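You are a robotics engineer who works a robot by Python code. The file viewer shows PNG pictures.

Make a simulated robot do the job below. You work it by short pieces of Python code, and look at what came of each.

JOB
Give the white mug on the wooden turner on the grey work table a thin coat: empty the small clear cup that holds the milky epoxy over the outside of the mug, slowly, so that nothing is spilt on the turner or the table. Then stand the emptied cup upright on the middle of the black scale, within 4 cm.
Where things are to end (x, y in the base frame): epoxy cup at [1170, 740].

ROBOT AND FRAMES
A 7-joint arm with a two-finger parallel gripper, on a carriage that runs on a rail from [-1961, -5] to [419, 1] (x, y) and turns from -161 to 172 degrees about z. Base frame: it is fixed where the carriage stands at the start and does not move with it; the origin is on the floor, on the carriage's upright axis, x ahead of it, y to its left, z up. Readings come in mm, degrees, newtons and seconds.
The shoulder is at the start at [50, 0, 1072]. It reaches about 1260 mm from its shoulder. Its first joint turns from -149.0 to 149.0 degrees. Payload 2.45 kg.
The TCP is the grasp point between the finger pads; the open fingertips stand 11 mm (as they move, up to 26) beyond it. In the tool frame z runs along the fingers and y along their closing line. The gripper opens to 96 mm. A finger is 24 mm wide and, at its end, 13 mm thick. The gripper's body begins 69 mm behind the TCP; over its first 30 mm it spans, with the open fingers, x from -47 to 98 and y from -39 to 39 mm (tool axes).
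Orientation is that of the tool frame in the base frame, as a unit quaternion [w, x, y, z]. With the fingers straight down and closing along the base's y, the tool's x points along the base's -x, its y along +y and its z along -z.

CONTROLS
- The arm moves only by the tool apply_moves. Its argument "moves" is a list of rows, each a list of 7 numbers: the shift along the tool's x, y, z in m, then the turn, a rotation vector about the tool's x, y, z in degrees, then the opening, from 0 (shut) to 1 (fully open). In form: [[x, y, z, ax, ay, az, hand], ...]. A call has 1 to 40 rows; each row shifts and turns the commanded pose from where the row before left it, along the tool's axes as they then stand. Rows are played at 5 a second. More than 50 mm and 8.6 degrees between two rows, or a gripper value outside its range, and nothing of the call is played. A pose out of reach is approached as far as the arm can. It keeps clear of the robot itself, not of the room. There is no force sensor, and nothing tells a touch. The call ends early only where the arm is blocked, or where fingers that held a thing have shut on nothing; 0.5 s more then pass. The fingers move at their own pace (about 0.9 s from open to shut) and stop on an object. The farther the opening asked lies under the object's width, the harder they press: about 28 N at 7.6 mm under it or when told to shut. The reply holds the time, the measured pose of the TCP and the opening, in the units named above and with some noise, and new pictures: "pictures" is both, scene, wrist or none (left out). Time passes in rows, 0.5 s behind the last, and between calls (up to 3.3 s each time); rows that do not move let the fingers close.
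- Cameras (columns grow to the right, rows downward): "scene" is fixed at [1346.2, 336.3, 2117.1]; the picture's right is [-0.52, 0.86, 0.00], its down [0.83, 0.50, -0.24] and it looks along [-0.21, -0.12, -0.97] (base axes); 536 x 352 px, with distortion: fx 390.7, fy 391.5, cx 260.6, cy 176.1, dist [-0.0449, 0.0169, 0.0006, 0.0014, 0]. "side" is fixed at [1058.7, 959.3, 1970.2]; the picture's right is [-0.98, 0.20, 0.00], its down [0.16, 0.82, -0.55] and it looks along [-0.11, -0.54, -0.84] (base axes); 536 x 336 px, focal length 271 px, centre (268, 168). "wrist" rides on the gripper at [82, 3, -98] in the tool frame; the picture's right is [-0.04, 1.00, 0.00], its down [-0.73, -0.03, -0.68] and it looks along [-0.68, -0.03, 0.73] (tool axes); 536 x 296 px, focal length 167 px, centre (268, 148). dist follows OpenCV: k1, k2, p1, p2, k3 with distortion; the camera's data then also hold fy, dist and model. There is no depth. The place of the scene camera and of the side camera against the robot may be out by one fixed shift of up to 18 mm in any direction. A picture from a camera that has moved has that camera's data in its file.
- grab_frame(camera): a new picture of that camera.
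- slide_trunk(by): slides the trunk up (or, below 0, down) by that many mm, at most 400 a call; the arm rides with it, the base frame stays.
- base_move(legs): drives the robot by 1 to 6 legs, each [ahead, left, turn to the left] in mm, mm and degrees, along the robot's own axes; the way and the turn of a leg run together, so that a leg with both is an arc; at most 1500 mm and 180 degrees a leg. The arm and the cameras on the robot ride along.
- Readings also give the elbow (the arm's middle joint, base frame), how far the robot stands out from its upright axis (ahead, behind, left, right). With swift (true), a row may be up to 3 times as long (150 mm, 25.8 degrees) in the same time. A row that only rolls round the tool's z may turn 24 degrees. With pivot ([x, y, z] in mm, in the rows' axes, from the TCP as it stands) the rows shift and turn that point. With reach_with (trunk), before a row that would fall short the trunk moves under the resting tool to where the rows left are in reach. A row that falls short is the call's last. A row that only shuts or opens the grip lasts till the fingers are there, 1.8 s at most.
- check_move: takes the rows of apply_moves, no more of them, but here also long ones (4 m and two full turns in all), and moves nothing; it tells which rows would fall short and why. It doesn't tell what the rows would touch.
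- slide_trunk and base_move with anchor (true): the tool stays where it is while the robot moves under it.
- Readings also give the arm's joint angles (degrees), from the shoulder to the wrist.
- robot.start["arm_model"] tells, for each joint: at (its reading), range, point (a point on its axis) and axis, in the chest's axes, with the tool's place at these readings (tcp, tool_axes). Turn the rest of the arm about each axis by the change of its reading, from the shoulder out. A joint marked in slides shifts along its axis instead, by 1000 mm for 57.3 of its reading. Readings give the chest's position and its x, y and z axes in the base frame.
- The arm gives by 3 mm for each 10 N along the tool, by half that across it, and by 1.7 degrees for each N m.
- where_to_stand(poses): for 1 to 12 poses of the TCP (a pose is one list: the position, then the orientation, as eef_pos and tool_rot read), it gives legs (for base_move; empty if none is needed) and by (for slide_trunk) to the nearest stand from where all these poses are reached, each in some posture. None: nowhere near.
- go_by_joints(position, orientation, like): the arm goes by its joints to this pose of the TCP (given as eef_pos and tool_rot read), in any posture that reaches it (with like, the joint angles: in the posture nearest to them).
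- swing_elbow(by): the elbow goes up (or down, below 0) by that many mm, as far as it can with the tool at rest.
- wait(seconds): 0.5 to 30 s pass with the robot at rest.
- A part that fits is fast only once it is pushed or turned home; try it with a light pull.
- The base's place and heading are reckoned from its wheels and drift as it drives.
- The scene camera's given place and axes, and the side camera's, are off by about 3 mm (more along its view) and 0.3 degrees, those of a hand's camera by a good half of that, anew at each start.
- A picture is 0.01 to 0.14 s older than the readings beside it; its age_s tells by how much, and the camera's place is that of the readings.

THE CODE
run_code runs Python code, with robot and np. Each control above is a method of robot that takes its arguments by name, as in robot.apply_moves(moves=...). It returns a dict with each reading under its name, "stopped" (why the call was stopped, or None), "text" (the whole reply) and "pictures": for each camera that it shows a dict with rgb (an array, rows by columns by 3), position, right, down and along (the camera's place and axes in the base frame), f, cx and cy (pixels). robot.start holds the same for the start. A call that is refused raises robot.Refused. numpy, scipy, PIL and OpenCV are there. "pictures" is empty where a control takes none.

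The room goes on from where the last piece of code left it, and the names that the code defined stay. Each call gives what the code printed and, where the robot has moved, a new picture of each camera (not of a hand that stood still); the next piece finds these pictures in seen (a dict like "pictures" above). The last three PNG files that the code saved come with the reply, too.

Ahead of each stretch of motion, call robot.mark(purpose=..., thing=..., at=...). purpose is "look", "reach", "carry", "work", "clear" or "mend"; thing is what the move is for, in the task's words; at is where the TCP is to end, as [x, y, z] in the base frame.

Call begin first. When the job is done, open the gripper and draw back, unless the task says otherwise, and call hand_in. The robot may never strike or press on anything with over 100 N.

Request:
begin()

```text
The code runs in /workdir/runs/start0.
clock: 0.0
eef_pos: [450.1, 482.1, 1000.2]
tool_rot: [0.0, 0.0, 1.0, 0.001]
grip_width: 96.1
joint angles: [-50.2, 103.0, 5.8, 4.7, 0.0, -103.0, 50.2]
elbow: [388.8, 406.4, 1194.6]
trunk travel left (down, up): [-577.0, 133.0]
robot x, y, heading: [-0.1, 0.8, 0.2]
stands out: [629.0, 2171.0, 551.0, 219.0]
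chest position: [-0.5, 0.5, 1072.1]
chest axes: [[1.0, 0.0, 0.0], [0.0, 1.0, 0.0], [0.0, 0.0, 1.0]]
at 0 s; pictures: scene, wrist, side
```

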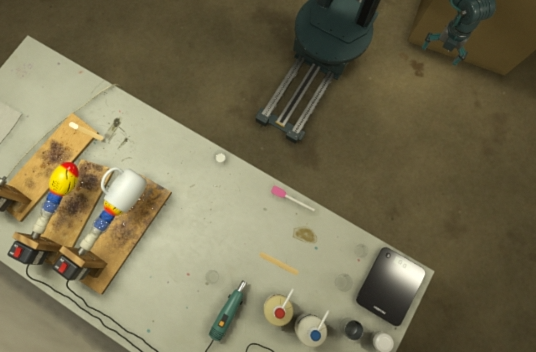

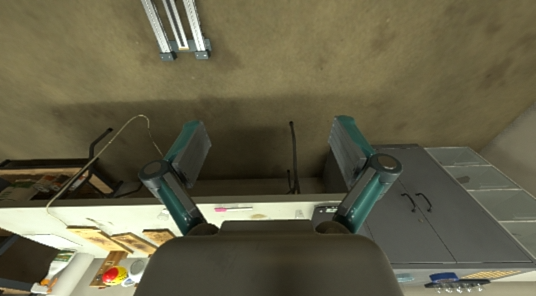

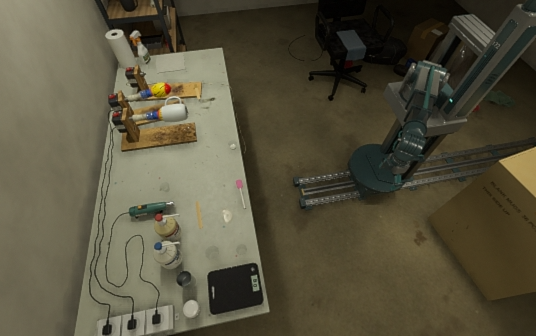

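```python
import numpy as np, cv2, json
from PIL import Image
s=robot.start
for k,v in s.items():
    if k not in('pictures',): print(k, v)
for k,p in s['pictures'].items():
    print(k,{a:(b if a!='rgb' else b.shape) for a,b in p.items()})
def crop(p,box,sc,name):
    im=Image.fromarray(p['rgb'] if isinstance(p,dict) else p).crop(box)
    im=im.resize((im.width*sc,im.height*sc),Image.BICUBIC); im.save(name)
crop(s['pictures']['scene'],(0,0,536,352),3,'scene.png')
crop(s['pictures']['side'],(0,0,536,336),3,'side.png')
```

```text
stopped None
text clock: 0.0
eef_pos: [450.1, 482.1, 1000.2]
tool_rot: [0.0, 0.0, 1.0, 0.001]
grip_width: 96.1
joint angles: [-50.2, 103.0, 5.8, 4.7, 0.0, -103.0, 50.2]
elbow: [388.8, 406.4, 1194.6]
trunk travel left (down, up): [-577.0, 133.0]
robot x, y, heading: [-0.1, 0.8, 0.2]
stands out: [629.0, 2171.0, 551.0, 219.0]
chest position: [-0.5, 0.5, 1072.1]
chest axes: [[1.0, 0.0, 0.0], [0.0, 1.0, 0.0], [0.0, 0.0, 1.0]]
clock 0.0
eef_pos [450.1, 482.1, 1000.2]
tool_rot [0.0, 0.0, 1.0, 0.001]
grip_width 96.1
joint angles [-50.2, 103.0, 5.8, 4.7, 0.0, -103.0, 50.2]
elbow [388.8, 406.4, 1194.6]
trunk travel left (down, up) [-577.0, 133.0]
robot x, y, heading [-0.1, 0.8, 0.2]
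stands out [629.0, 2171.0, 551.0, 219.0]
chest position [-0.5, 0.5, 1072.1]
chest axes [[1.0, 0.0, 0.0], [0.0, 1.0, 0.0], [0.0, 0.0, 1.0]]
arm_model {'at': [-50.17, 102.99, 5.81, 4.68, 0.0, -102.99, 50.17], 'range': [[-147.0, 147.0], [38.0, 138.0], [0.0, 17.0], [0.0, 17.0], [-164.0, 164.0], [-115.0, 115.0], [-172.0, 172.0]], 'point': [[50.0, 0.0, -130.0], [50.0, 0.0, 0.0], [325.5, 330.3, 99.2], [388.9, 406.4, 122.1], [388.9, 406.4, 122.1], [451.3, 481.2, 144.6], [451.3, 481.2, 79.6]], 'axis': [[0.0, 0.0, -1.0], [0.7679, -0.6405, 0.0], [0.6241, 0.7483, 0.2248], [0.6241, 0.7483, 0.2248], [0.6241, 0.7483, 0.2248], [0.7679, -0.6405, 0.0], [0.0, -0.0001, -1.0]], 'slides': [False, False, True, True, False, False, False], 'tcp': [451.4, 481.2, -72.0], 'tool_axes': [[-1.0, 0.0, 0.0], [0.0, 1.0, -0.0001], [0.0, -0.0001, -1.0]]}
scene {'position': array([1346.2,  336.3, 2117.1]), 'right': array([-0.5175,  0.8557,  0.    ]), 'down': array([ 0.8307,  0.5024, -0.24  ]), 'along': array([-0.2054, -0.1242, -0.9708]), 'f': 390.7, 'cx': 260.6, 'cy': 176.1, 'fy': 391.5, 'dist': array([-0.0449,  0.0169,  0.0006,  0.0014,  0.    ]), 'model': 'radial', 'age_s': 0.032, 'rgb': (352, 536, 3)}
wrist {'position': array([ 369.1,  484.7, 1098.8]), 'right': array([0.0399, 0.9992, 0.0018]), 'down': array([ 0.7343, -0.0306,  0.6782]), 'along': array([ 0.6777, -0.0256, -0.7348]), 'f': 167.2, 'cx': 268.0, 'cy': 148.0, 'age_s': 0.041, 'rgb': (296, 536, 3)}
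side {'position': array([1058.7,  959.3, 1970.2]), 'right': array([-0.9806,  0.1961,  0.    ]), 'down': array([ 0.1642,  0.8212, -0.5465]), 'along': array([-0.1071, -0.5359, -0.8375]), 'f': 271.4, 'cx': 268.0, 'cy': 168.0, 'age_s': 0.035, 'rgb': (336, 536, 3)}
at 0 s; pictures: scene.png, side.png
```

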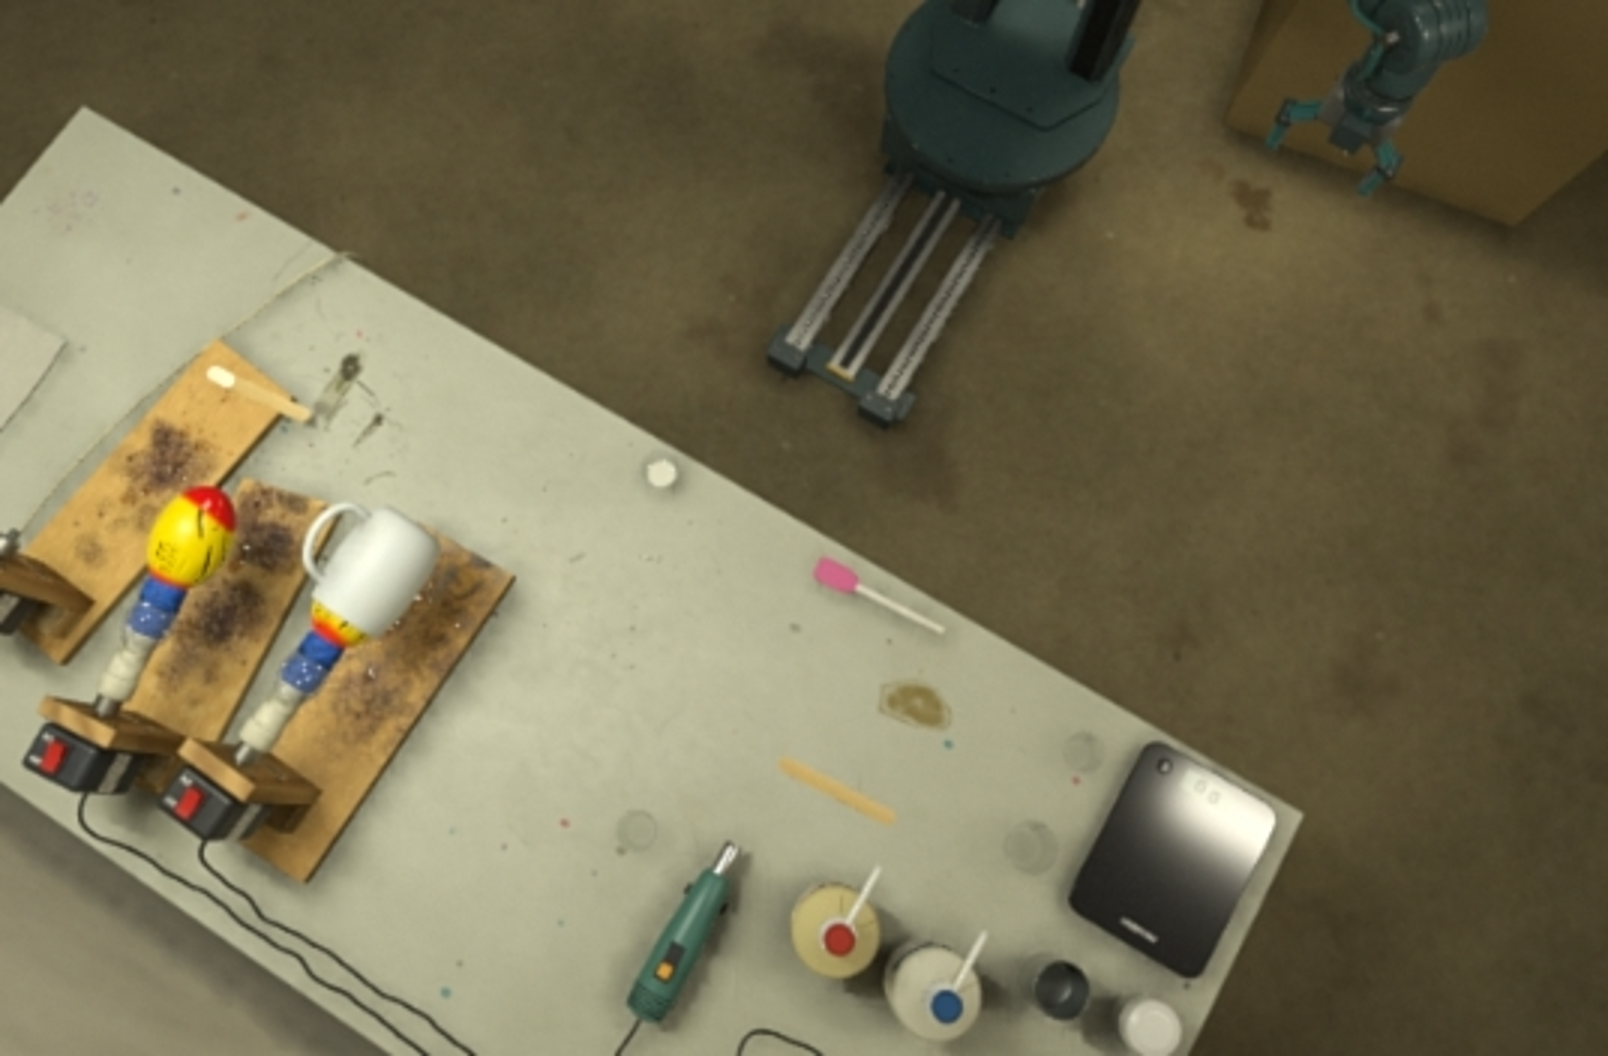

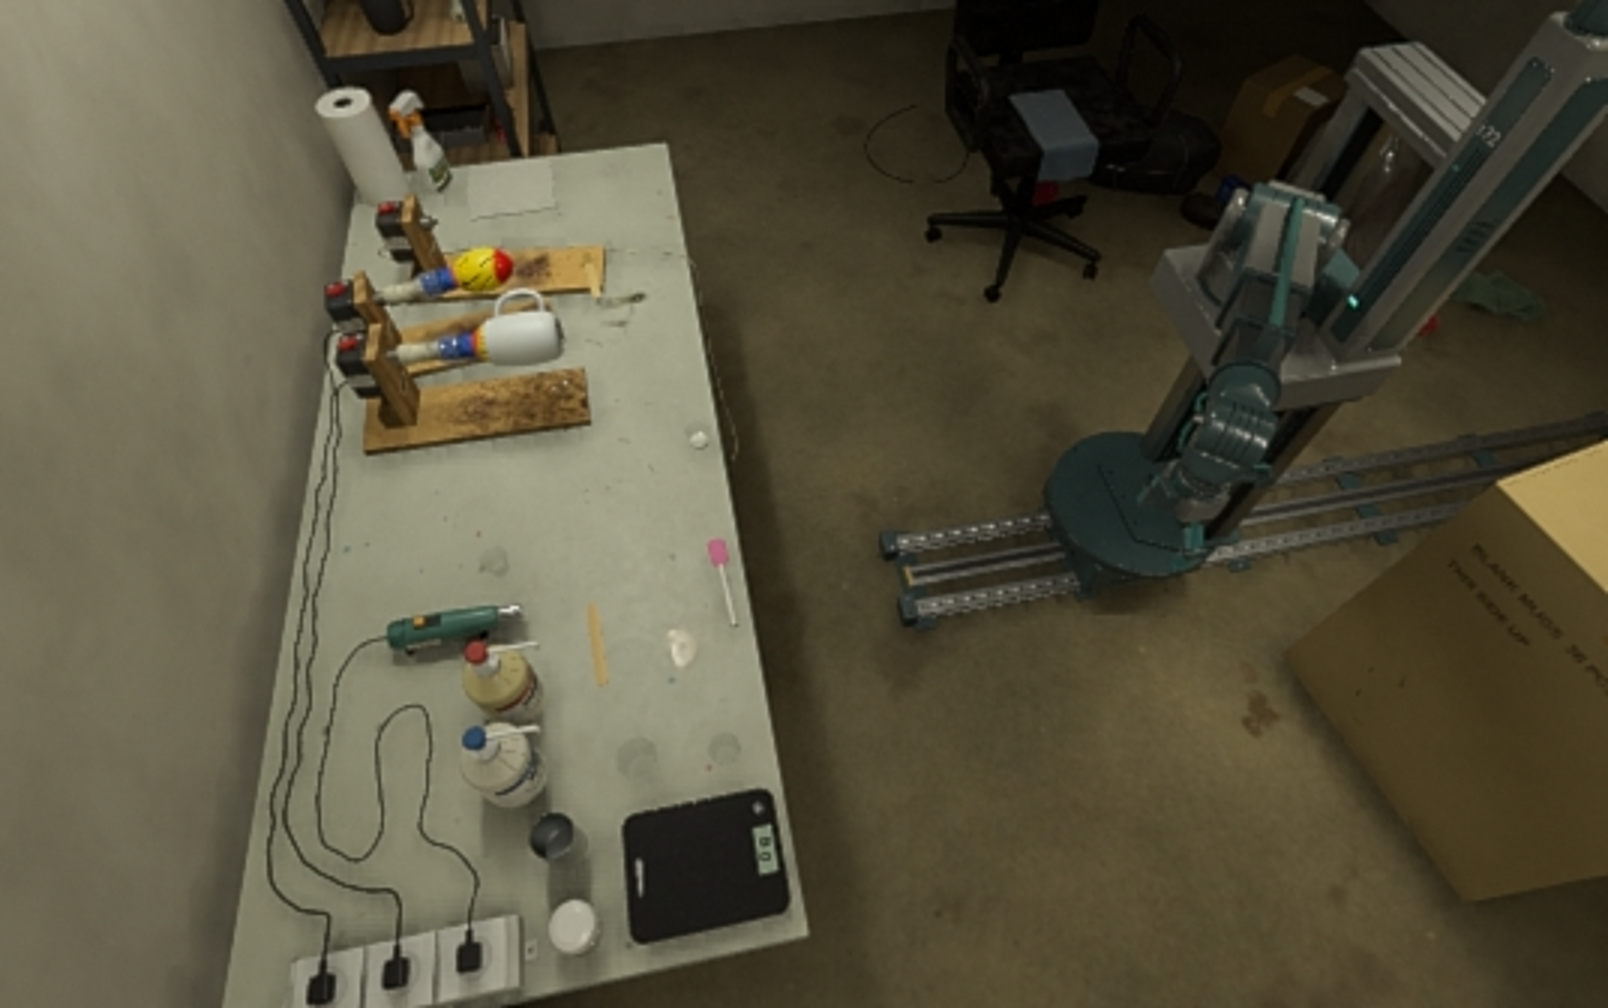

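```python
def ray(p,u,v):
    fx=p['f']; fy=p.get('fy',fx)
    if 'dist' in p:
        K=np.array([[fx,0,p['cx']],[0,fy,p['cy']],[0,0,1]])
        x,y=cv2.undistortPoints(np.array([[[u,v]]],float),K,np.array(p['dist'],float))[0,0]
    else: x,y=(u-p['cx'])/fx,(v-p['cy'])/fy
    d=np.array(p['along'])+x*np.array(p['right'])+y*np.array(p['down'])
    return np.array(p['position'],float),d/np.linalg.norm(d)
def proj(p,P):
    P=np.atleast_2d(np.array(P,float))-p['position']
    z=P@p['along']; x=P@p['right']/z; y=P@p['down']/z
    if 'dist' in p:
        k1,k2,p1,p2,k3=p['dist']; r2=x*x+y*y; g=1+k1*r2+k2*r2**2+k3*r2**3
        x,y=x*g+2*p1*x*y+p2*(r2+2*x*x), y*g+p1*(r2+2*y*y)+2*p2*x*y
    return np.stack([p['cx']+p['f']*x,p['cy']+p.get('fy',p['f'])*y],1)
def tri(rs):
    A=np.zeros((3,3));b=np.zeros(3)
    for o,d in rs:
        M=np.eye(3)-np.outer(d,d);A+=M;b+=M@o
    P=np.linalg.solve(A,b)
    return P.round(1),[round(float(np.linalg.norm(np.cross(P-o,d))),1) for o,d in rs]
def onz(p,u,v,z):
    o,d=ray(p,u,v); return (o+d*(z-o[2])/d[2]).round(1)
SC=s['pictures']['scene'];SD=s['pictures']['side']
fr=[]
for i in range(12):
    a=robot.grab_frame(camera='scene'); b=robot.grab_frame(camera='side')
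    fr.append((a,b))
print(a.keys(), a['text'])
print([ (a.get('clock'),b.get('clock')) for a,b in fr])
ims=[np.array(Image.fromarray(a['pictures']['scene']['rgb']).crop((80,150,170,240)).resize((270,270),Image.BICUBIC)) for a,b in fr]
Image.fromarray(np.vstack([np.hstack(ims[:6]),np.hstack(ims[6:])])).save('a.png')
```

```text
dict_keys(['stopped', 'text', 'taken', 'pictures']) taken
[(None, None), (None, None), (None, None), (None, None), (None, None), (None, None), (None, None), (None, None), (None, None), (None, None), (None, None), (None, None)]
at 0 s; pictures: a.png
```

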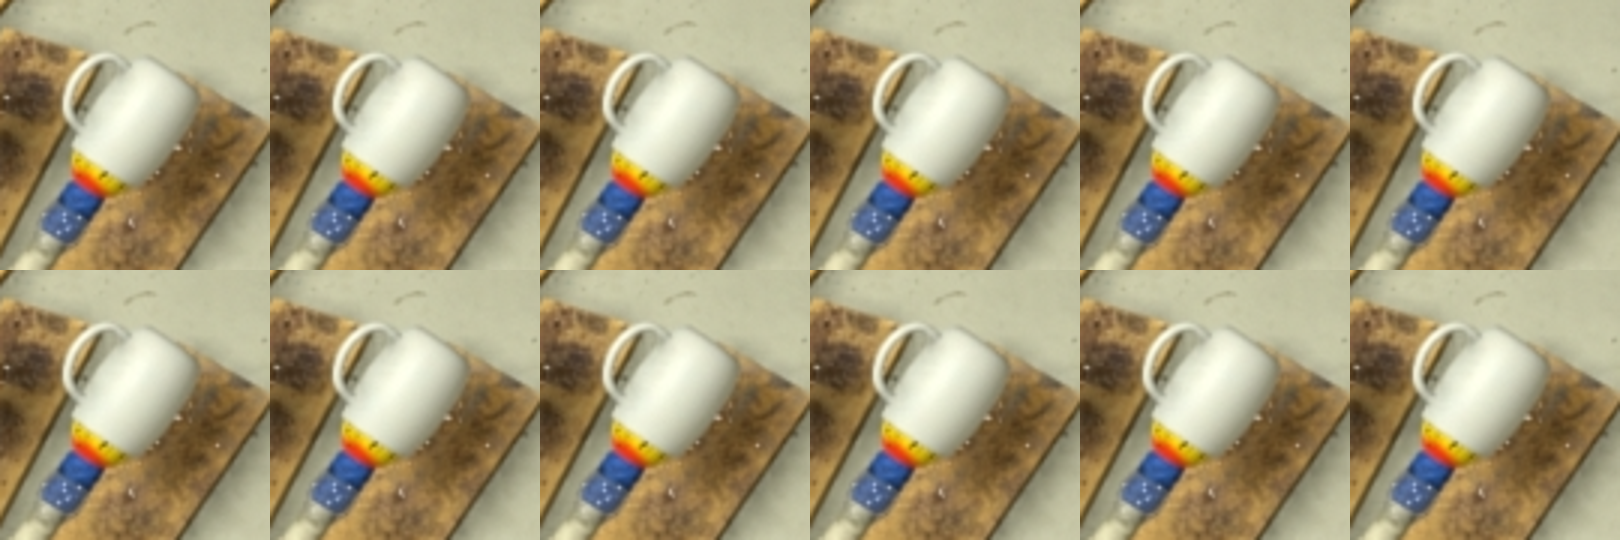

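```python
SCa=np.mean([a['pictures']['scene']['rgb'] for a,b in fr],0).round().astype(np.uint8)
SDa=np.mean([b['pictures']['side']['rgb'] for a,b in fr],0).round().astype(np.uint8)
print(np.std([a['pictures']['scene']['rgb'] for a,b in fr],0).mean(), a['taken'])
from PIL import ImageDraw
def gcrop(rgb,box,sc,step=10,pts=None,lines=None,gain=None):
    im=Image.fromarray(rgb).crop(box)
    if gain:
        A=np.array(im).astype(float); m=np.median(A,axis=(0,1)); im=Image.fromarray(np.clip((A-m)*gain+128,0,255).astype(np.uint8))
    im=im.resize((im.width*sc,im.height*sc),Image.BICUBIC); d=ImageDraw.Draw(im)
    T=lambda u,v:((u-box[0]+.5)*sc,(v-box[1]+.5)*sc)
    for u in range(-(-box[0]//step)*step,box[2],step):
        x,_=T(u,0); d.line([(x,0),(x,8)],fill=(255,0,0)); d.text((x+2,8),str(u),fill=(255,0,0))
    for v in range(-(-box[1]//step)*step,box[3],step):
        _,y=T(0,v); d.line([(0,y),(8,y)],fill=(255,0,0)); d.text((10,y-4),str(v),fill=(255,0,0))
    if pts is not None:
        for u,v in pts:
            x,y=T(u,v); d.ellipse([x-1.5,y-1.5,x+1.5,y+1.5],fill=(255,0,255))
    if lines is not None:
        for L in lines:
            d.line([T(u,v) for u,v in L],fill=(255,0,255))
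    return im
def hcat(ims):
    W=sum(i.width for i in ims);H=max(i.height for i in ims);o=Image.new('RGB',(W,H));x=0
    for i in ims:o.paste(i,(x,0));x+=i.width
    return o
hcat([gcrop(SCa,(200,138,240,178),18,5),gcrop(SDa,(213,125,253,165),18,5)]).save('a.png')
hcat([gcrop(SCa,(45,150,180,300),6),gcrop(SDa,(95,60,215,160),7)]).save('b.png')
hcat([gcrop(SCa,(325,230,445,352),6),gcrop(SDa,(170,230,290,336),6)]).save('c.png')
```

```text
0.7545940133806076
at 0 s; pictures: a.png, b.png, c.png
```

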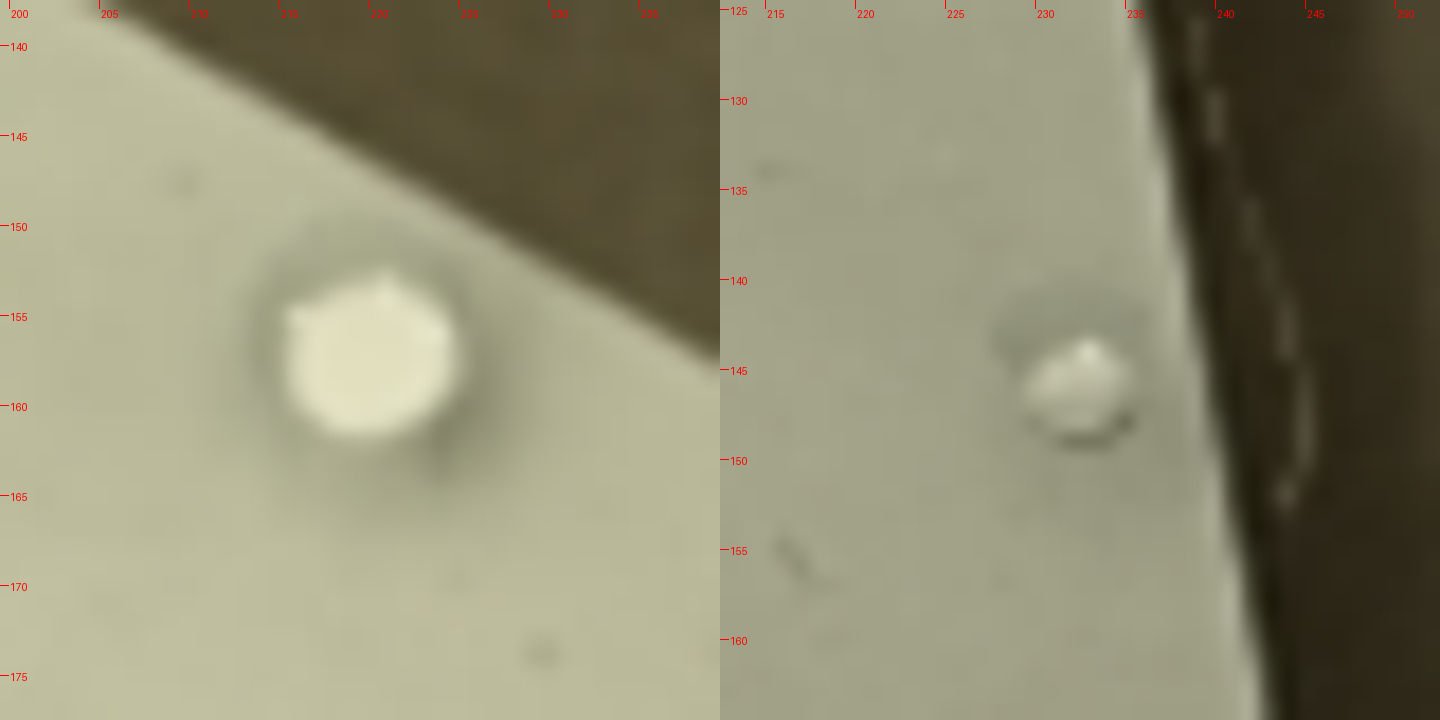

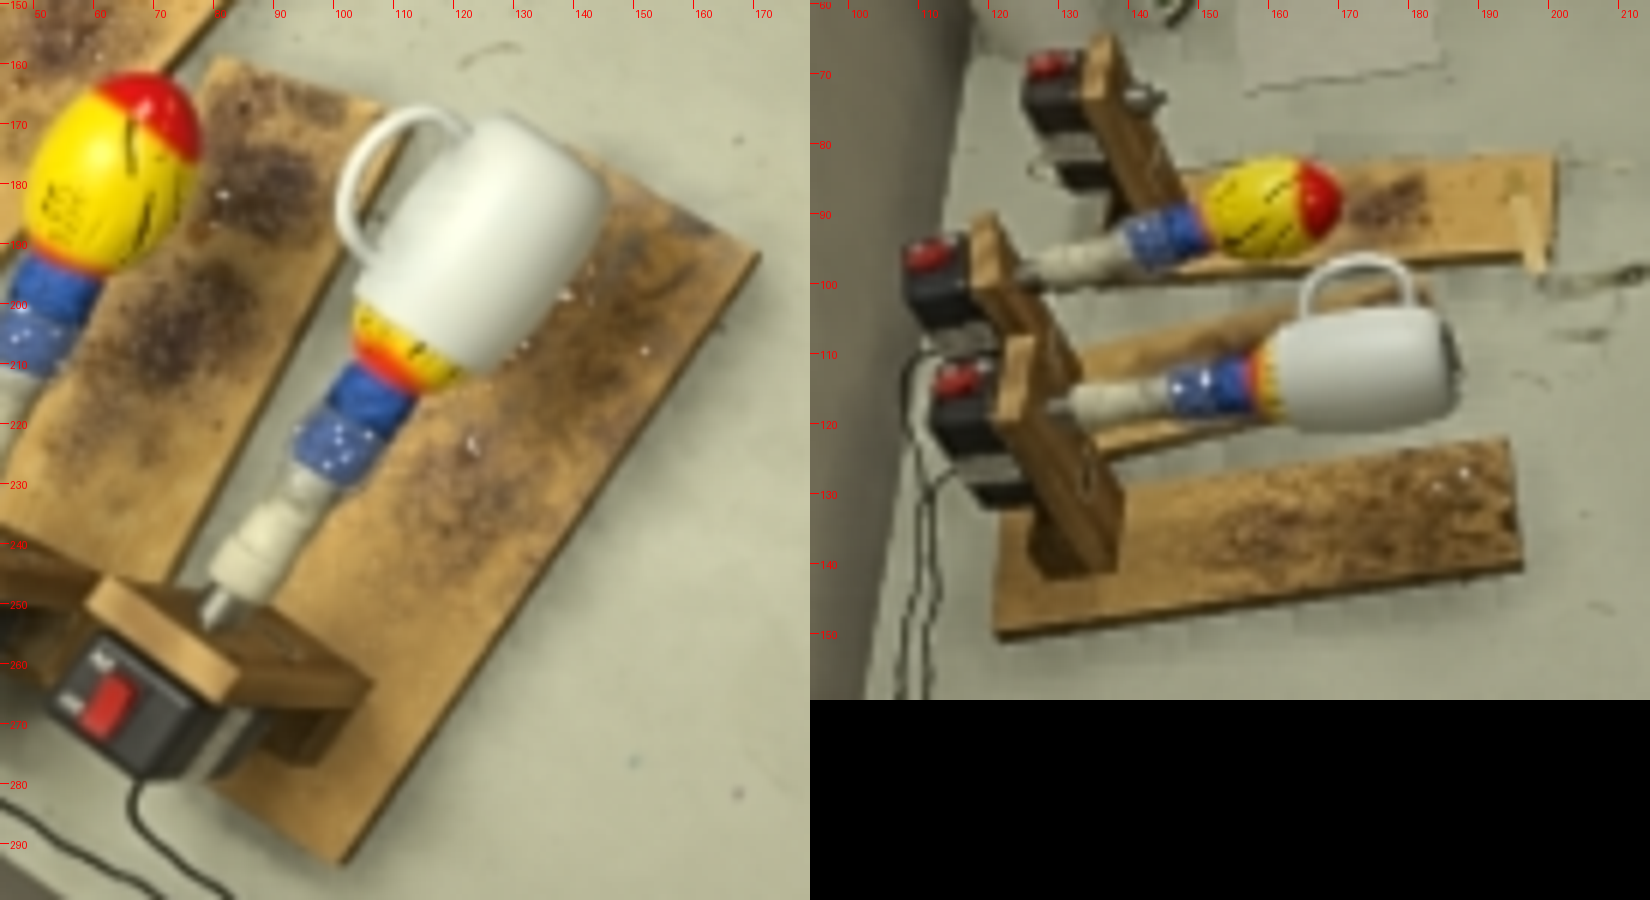

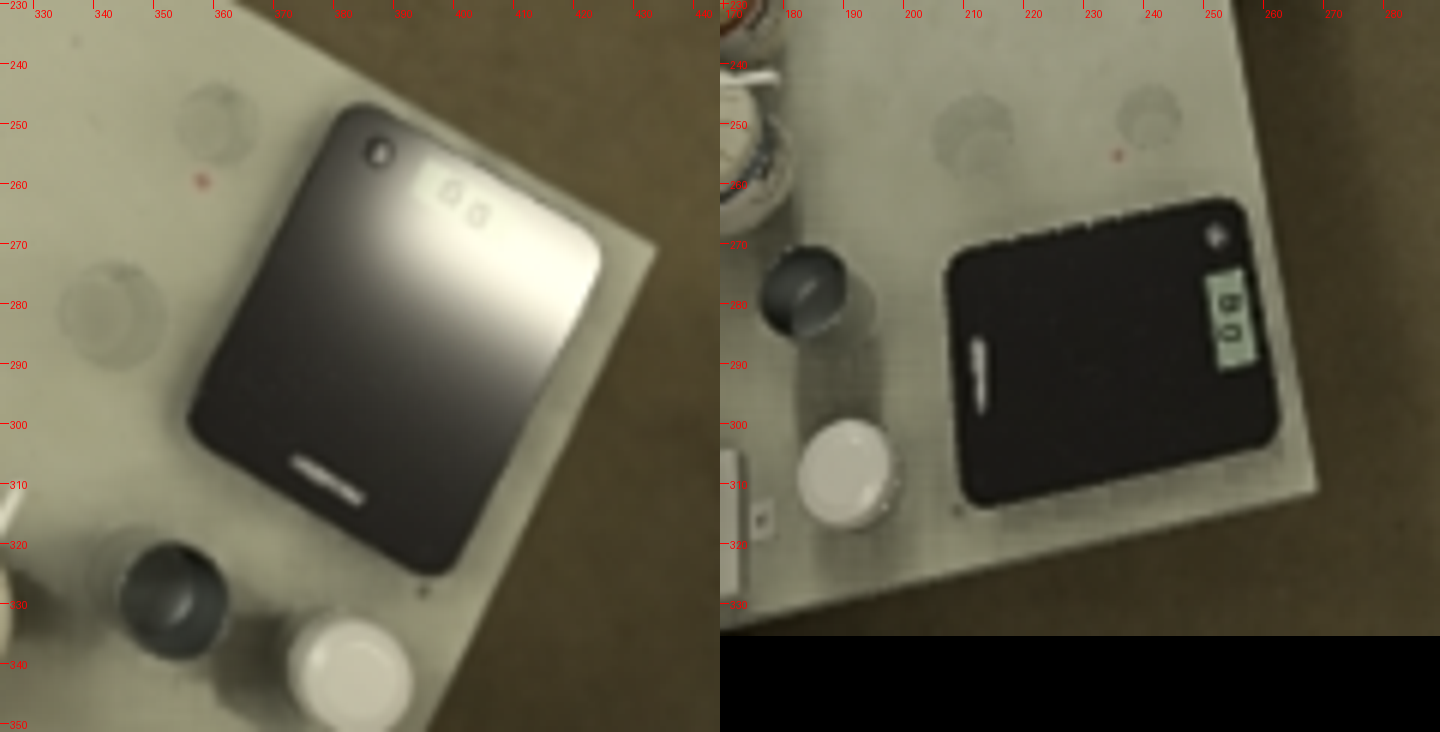

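```python
def T2(a,b,off=0.5): return tri([ray(SC,a[0]+off,a[1]+off),ray(SD,b[0]+off,b[1]+off)])
M={'tablecorner':((433.8,270.7),(269.2,311.2)),
'tablecorner2':((27.3,35),(221.8,47.3)),
'reddot':((358,259.7),(235.8,255.3)),
'dot':((394.8,327.9),(209,314.5)),
'scalebtn':((387.5,254.6),(252.2,268.6)),
'scalelogo':((379,309.3),(212.6,292)),
'epoxy':((219.8,157.3),(232.4,146)),
'boardc1':((171,191.7),(196.3,139.8)),
'boardc2':((101,293.5),(121,150)),
'switch':((62,267),(115.2,113.7)),
'shaft':((80,251),(129.5,117.6)),
'blue1':((100.5,223.5),(149.5,115)),
'red':((108.5,210.5),(157.3,114.3)),
'mugc':((125,191),(174,112.3)),
'pink':((278,191.3),(238.8,183.5)),
'reddot2':((187.8,273.8),(159,177.5)),
'ballred':((69,168),(167.5,88)),
'railend':((279.8,123.3),(302.5,191.3)),
}
for k,(a,b) in M.items(): print(k,T2(a,b),T2(a,b,0))
print(proj(SC,s['eef_pos']),proj(SD,s['eef_pos']))
P=np.array(s['eef_pos'])
pts=[P+[dx,dy,-11] for dx in(-12,12) for dy in (-48,48,-61,61)]
hcat([gcrop(SCa,(410,0,500,80),9,pts=proj(SC,pts)-.5),gcrop(SDa,(360,120,440,200),9,pts=proj(SD,pts)-.5)]).save('a.png')
crop(s['pictures']['wrist'],(0,0,536,296),3,'b.png')
```

```text
tablecorner (array([1030.8,  850.1,  732.9]), [1.1, 1.1]) (array([1031.5,  847.6,  734.5]), [0.0, 0.0])
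tablecorner2 (array([1034.4, -966.4,  736.3]), [7.1, 7.1]) (array([1036.6, -960.7,  745.2]), [6.0, 6.0])
reddot (array([1133.8,  604.1,  738.8]), [1.7, 1.7]) (array([1134.5,  601.8,  741.3]), [0.6, 0.6])
dot (array([1269. ,  814.9,  740.6]), [0.8, 0.8]) (array([1269.5,  812.6,  742.6]), [0.3, 0.3])
scalebtn (array([1070.4,  679.4,  759.7]), [0.9, 0.9]) (array([1071.2,  677. ,  761.8]), [0.1, 0.1])
scalelogo (array([1244.9,  737.6,  756.2]), [0.3, 0.3]) (array([1245.4,  735.3,  758.4]), [0.7, 0.7])
epoxy (array([1071.6,   -1.1,  750.3]), [2.9, 2.9]) (array([1072.9,   -2.1,  754.9]), [1.8, 1.8])
boardc1 (array([1269.3,  -80.6,  756.7]), [4.0, 4.0]) (array([1270.1,  -81.1,  761.6]), [2.9, 2.9])
boardc2 (array([1681.7,  -85.6,  762.1]), [3.4, 3.4]) (array([1681.2,  -86.1,  766.8]), [2.2, 2.2])
switch (array([1635.9, -171. ,  950.1]), [2.9, 2.9]) (array([1635.4, -171. ,  954.3]), [1.8, 1.8])
shaft (array([1578.6, -168.2,  913. ]), [1.8, 1.8]) (array([1578.3, -168.2,  917.4]), [0.8, 0.8])
blue1 (array([1476. , -163.8,  915.2]), [3.2, 3.2]) (array([1476. , -163.8,  919.6]), [2.1, 2.1])
red (array([1433.6, -166.4,  911.5]), [0.4, 0.4]) (array([1433.8, -166.3,  916.1]), [1.4, 1.4])
mugc (array([1350.7, -160.4,  912. ]), [5.2, 5.2]) (array([1351.2, -160.4,  916.5]), [4.2, 4.2])
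pink (array([1069.8,  244.6,  745.1]), [2.5, 2.5]) (array([1070.9,  242.8,  748.8]), [1.4, 1.4])
reddot2 (array([1476.7,  126.6,  745.7]), [2.8, 2.8]) (array([1476.9,  125.3,  749.9]), [1.7, 1.7])
ballred (array([1384.4, -360.6,  914.3]), [5.1, 5.1]) (array([1384.7, -359.6,  919.5]), [4.1, 4.1])
railend (array([586.1,   7.7,  45.3]), [4.0, 4.0]) (array([589.1,   5.5,  52.6]), [2.4, 2.4])
[[442.49518912  51.45562156]] [[388.50987937 177.17119369]]
at 0 s; pictures: a.png, b.png
```

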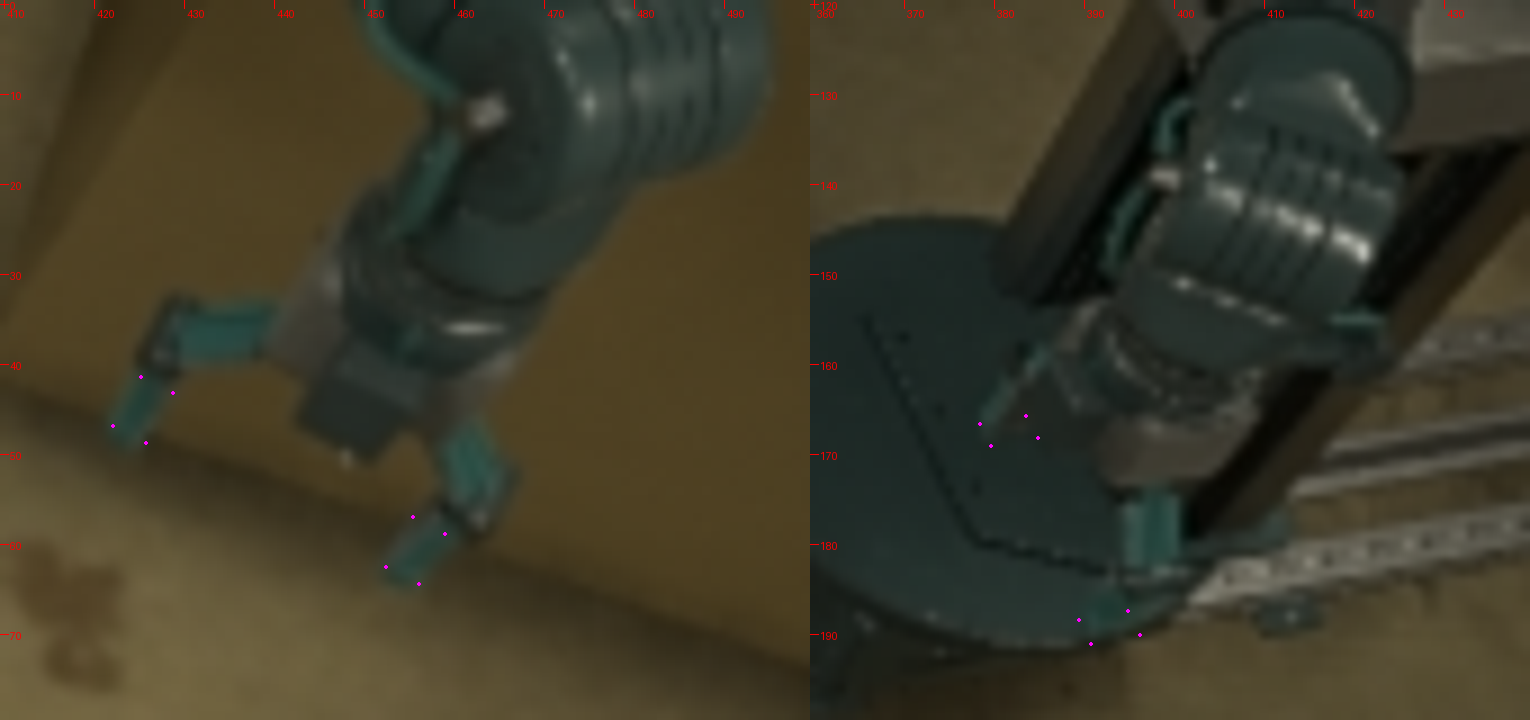

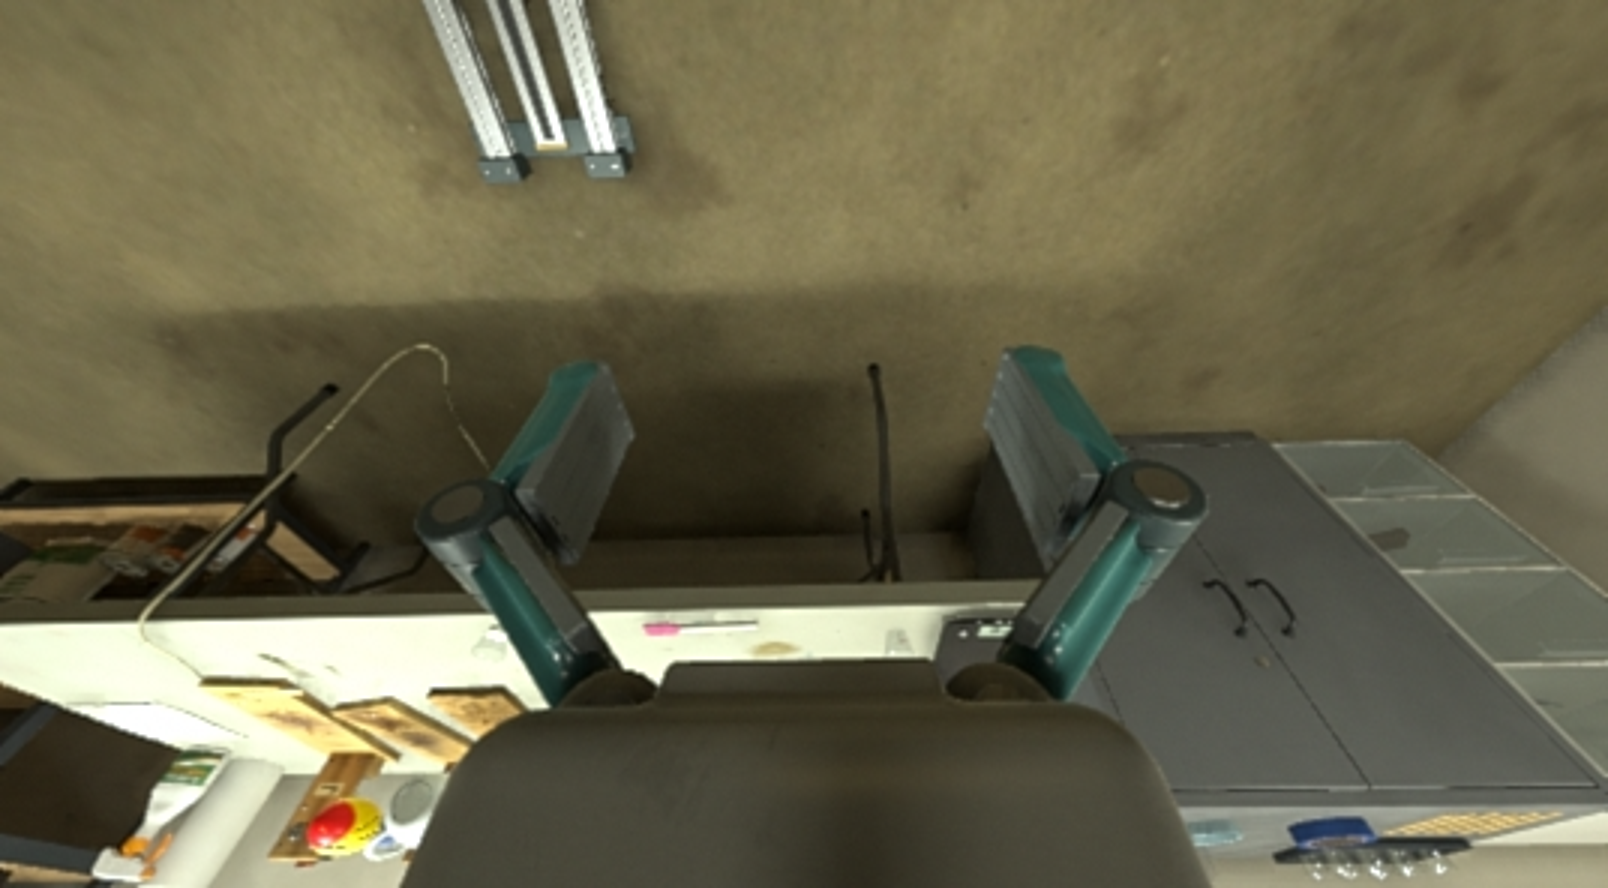

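```python
seq=[]
for i in range(6):
    r=robot.wait(seconds=1.0)
    a=robot.grab_frame(camera='scene')['pictures']['scene']; b=robot.grab_frame(camera='side')['pictures']['side']; w=robot.grab_frame(camera='wrist')['pictures']['wrist']
    seq.append((r['clock'],a,b,w))
print([q[0] for q in seq])
A=hcat([gcrop(q[1]['rgb'],(80,150,170,240),3) for q in seq]);B=hcat([gcrop(q[2]['rgb'],(140,80,207,147),4) for q in seq])
o=Image.new('RGB',(A.width,A.height+B.height));o.paste(A,(0,0));o.paste(B,(0,A.height));o.save('a.png')
```

```text
[1.0, 2.0, 3.0, 4.0, 5.0, 6.0]
at 6 s; pictures: scene, wrist, side, a.png
```

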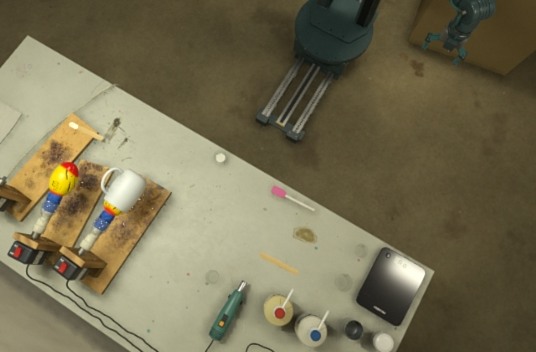

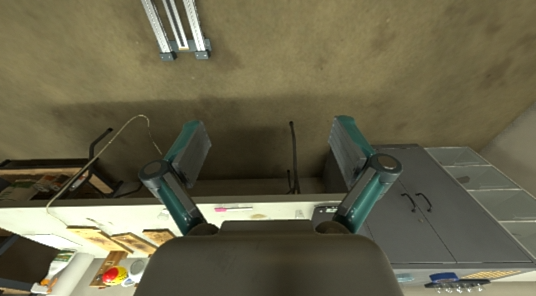

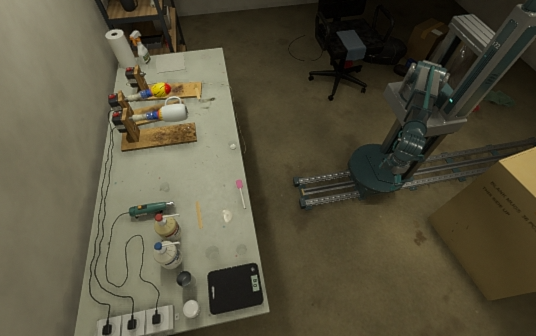

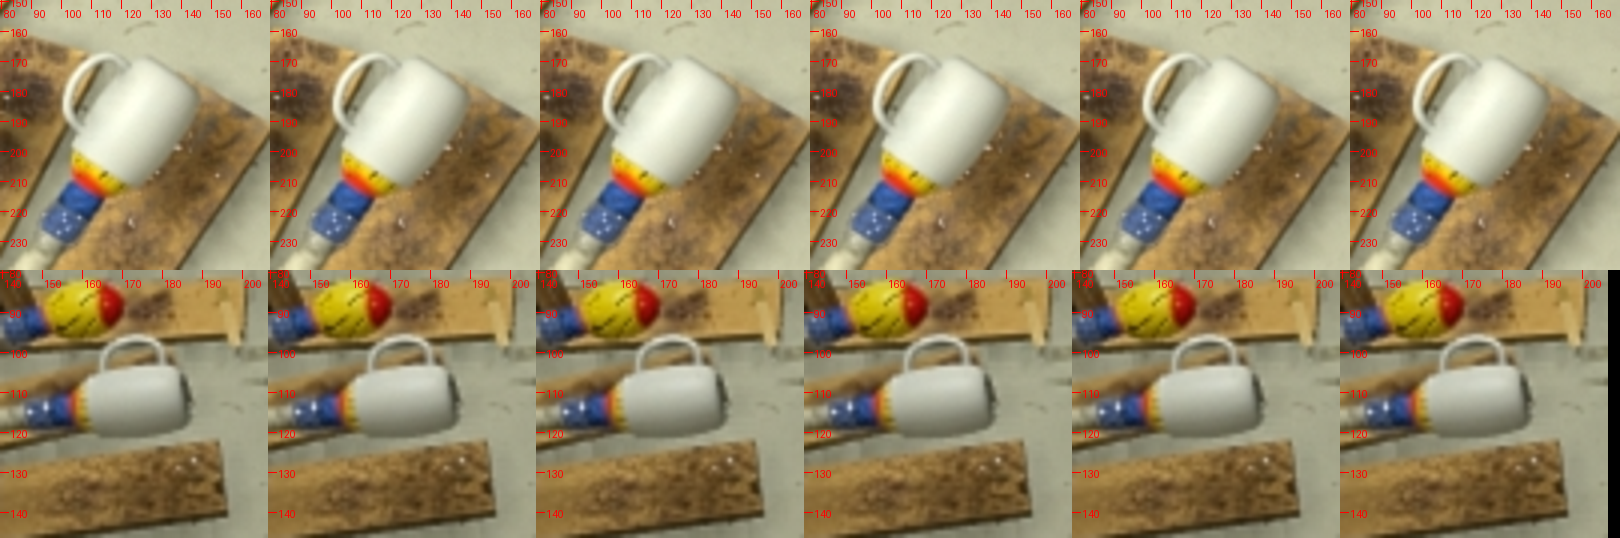

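```python
from scipy.spatial.transform import Rotation as Rot, Slerp
def q2R(q): return Rot.from_quat([q[1],q[2],q[3],q[0]]).as_matrix()
def R2q(R):
    q=Rot.from_matrix(R).as_quat(); return [q[3],q[0],q[1],q[2]]
def Rtool(az,pitch):
    a,p=np.radians([az,pitch]); h=np.array([np.cos(a),np.sin(a),0]);Z=np.array([0,0,1.])
    z=h*np.cos(p)-Z*np.sin(p); x=h*np.sin(p)+Z*np.cos(p)
    return np.stack([x,np.cross(z,x),z],1)
print('handle',T2((105.5,174.5),(172.5,96.5),0.25), T2((121,172),(179.6,103),0.25),T2((106,193),(165,105),0.25))
poses=[[1072,9,770]+R2q(Rtool(-90,28)),[1072,80,850]+R2q(Rtool(-90,28)),[1320,-130,1020]+R2q(Rtool(-90,28)),[1390,-140,1010]+R2q(Rtool(-90,90)),[1390,-170,1020]+R2q(Rtool(-90,155)),[1310,-170,1020]+R2q(Rtool(-90,155)),[1165,740,790]+R2q(Rtool(-20,28))]
print(robot.where_to_stand(poses=[[float(x) for x in p] for p in poses])['text'])
W0=s['pictures']['wrist']
Wa=np.mean([q[3]['rgb'] for q in seq],0).round().astype(np.uint8)
def circ(c,r,ax='z',n=40):
    t=np.linspace(0,2*np.pi,n)
    if ax=='z': return np.array(c)+r*np.stack([np.cos(t),np.sin(t),0*t],1)
    return np.array(c)+r*np.stack([0*t,np.cos(t),np.sin(t)],1)
cs=[circ([1072,-1,742],16),circ([1072,-1,782],22)]
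hcat([gcrop(SCa,(205,142,235,172),18,5,lines=[proj(SC,c)-.5 for c in cs],gain=2.5),gcrop(SDa,(218,130,248,160),18,5,lines=[proj(SD,c)-.5 for c in cs],gain=2.5),gcrop(Wa,(148,198,178,228),18,5,lines=[proj(W0,c)-.5 for c in cs])]).save('a.png')
cs=[circ([1297,-163,915],36,'x'),circ([1350,-164,915],45,'x'),circ([1410,-165,915],40,'x')]
hcat([gcrop(SCa,(90,155,160,225),8,10,lines=[proj(SC,c)-.5 for c in cs]),gcrop(SDa,(150,85,200,135),11,10,lines=[proj(SD,c)-.5 for c in cs]),gcrop(Wa,(110,246,160,296),11,10,lines=[proj(W0,c)-.5 for c in cs])]).save('b.png')
```

```text
handle (array([1340.9, -217.8,  972.4]), [3.9, 3.9]) (array([1310.5, -193.4,  944.4]), [2.2, 2.2]) (array([1388.2, -195.2,  942.5]), [3.0, 3.0])
legs: None
by: None
at 6 s; pictures: scene, wrist, side, a.png, b.png
```

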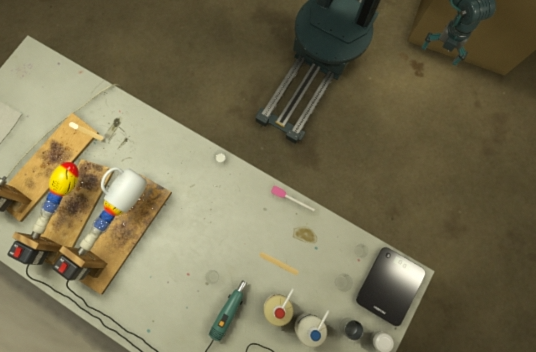

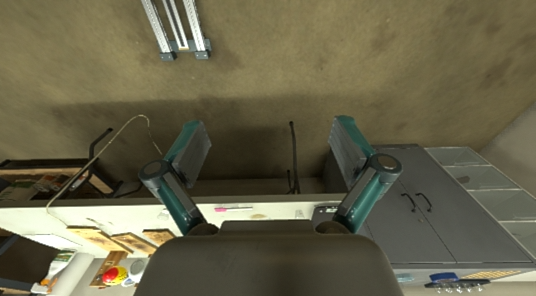

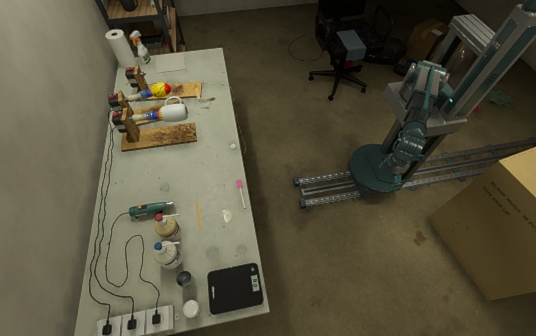

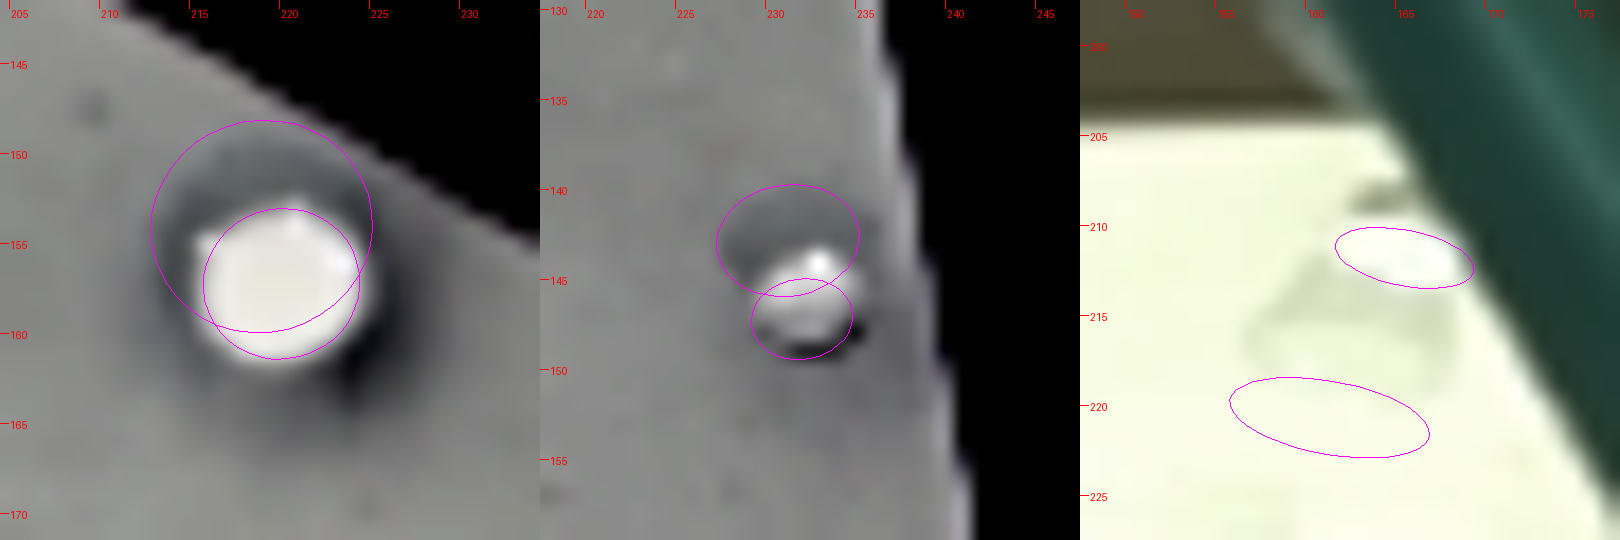

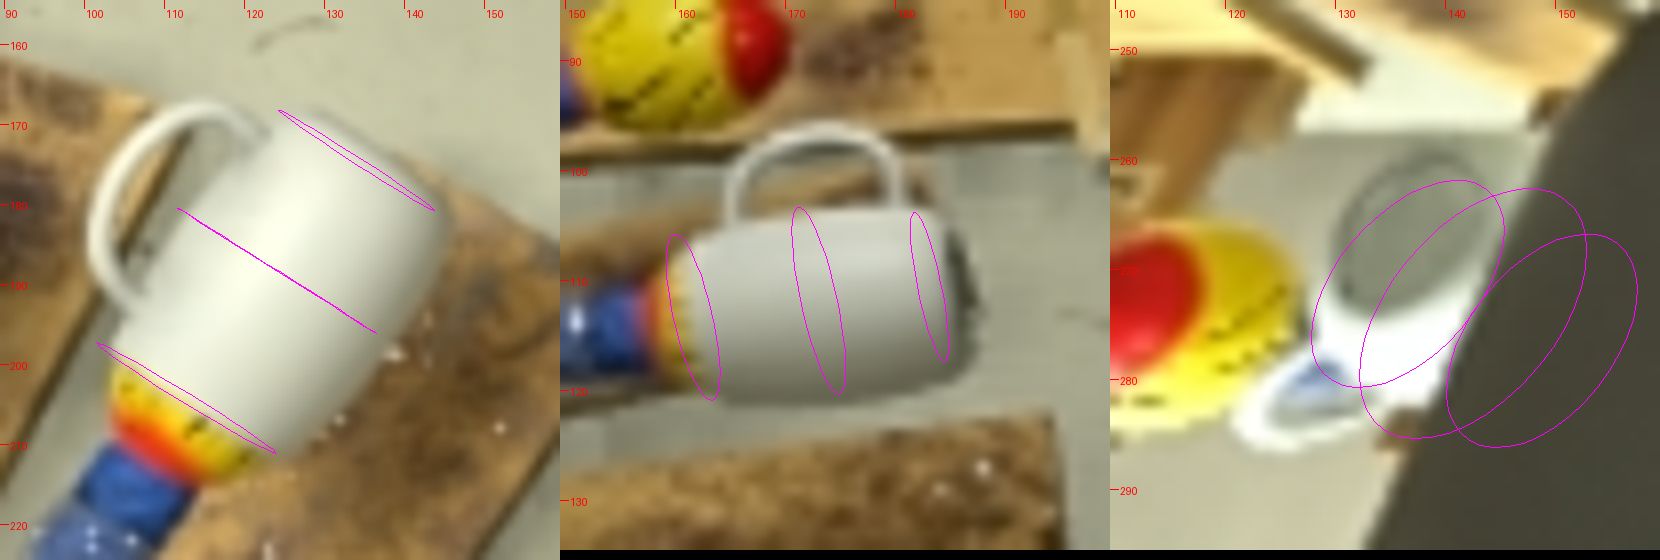

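```python
AM=s['arm_model']
def fk(q):
    T=np.eye(4)
    for i in range(7):
        ax=np.array(AM['axis'][i]);ax/=np.linalg.norm(ax);pt=np.array(AM['point'][i]);d=q[i]-AM['at'][i];E=np.eye(4)
        if AM['slides'][i]: E[:3,3]=ax*d*1000/57.3
        else:
            R=Rot.from_rotvec(ax*np.radians(d)).as_matrix();E[:3,:3]=R;E[:3,3]=pt-R@pt
        T=T@E
    return T[:3,:3]@np.array(AM['tcp'])+T[:3,3],T[:3,:3]@np.array(AM['tool_axes']).T
from scipy.optimize import least_squares
def ik(P,R,chest,q0):
    def f(v):
        q=[v[0],v[1],v[2],v[2],v[3],v[4],v[5]];p,r=fk(q)
        return np.r_[(p+chest-P),Rot.from_matrix(r@R.T).as_rotvec()*300]
    o=least_squares(f,q0); return o.x
q=np.array([-50,103,5,0,-103,50.])
for p in poses:
    q=ik(np.array(p[:3]),q2R(p[3:]),np.array([415,0,1072]),q)
    print(p[:3],q.round(1),robot.where_to_stand(poses=[[float(x) for x in p]])['text'].replace('\n',' '))
```

```text
[1072, 9, 770] [-18.2  72.6   6.  -57.7 -97.1 -66. ] legs: [[222.4, 0.6, 0.0]] by: -100.0
[1072, 80, 850] [ -24.1   79.7    6.2  -56.9 -105.7  -69. ] legs: [[297.4, 0.8, 0.0]] by: 0.0
[1320, -130, 1020] [ -4.1  93.3  11.4 -62.2 -95.2 -91. ] legs: [[416.3, 1.1, 0.0]] by: 0.0
[1390, -140, 1010] [  8.6  99.4  14.    0.  -99.4 -98.6] legs: [[416.3, 1.1, 0.0]] by: 100.0
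[1390, -170, 1020] [  21.6   92.3   15.3   64.1 -110.5  -97.3] legs: None by: None
[1310, -170, 1020] [  23.4   92.5   13.2   63.9 -112.2  -98. ] legs: [[416.3, 1.1, 0.0]] by: 0.0
[1165, 740, 790] [-57.1  79.4  14.8 -63.7 -73.7 -86.4] legs: [[416.3, 1.1, 0.0]] by: -100.0
at 6 s; pictures: scene, wrist, side
```

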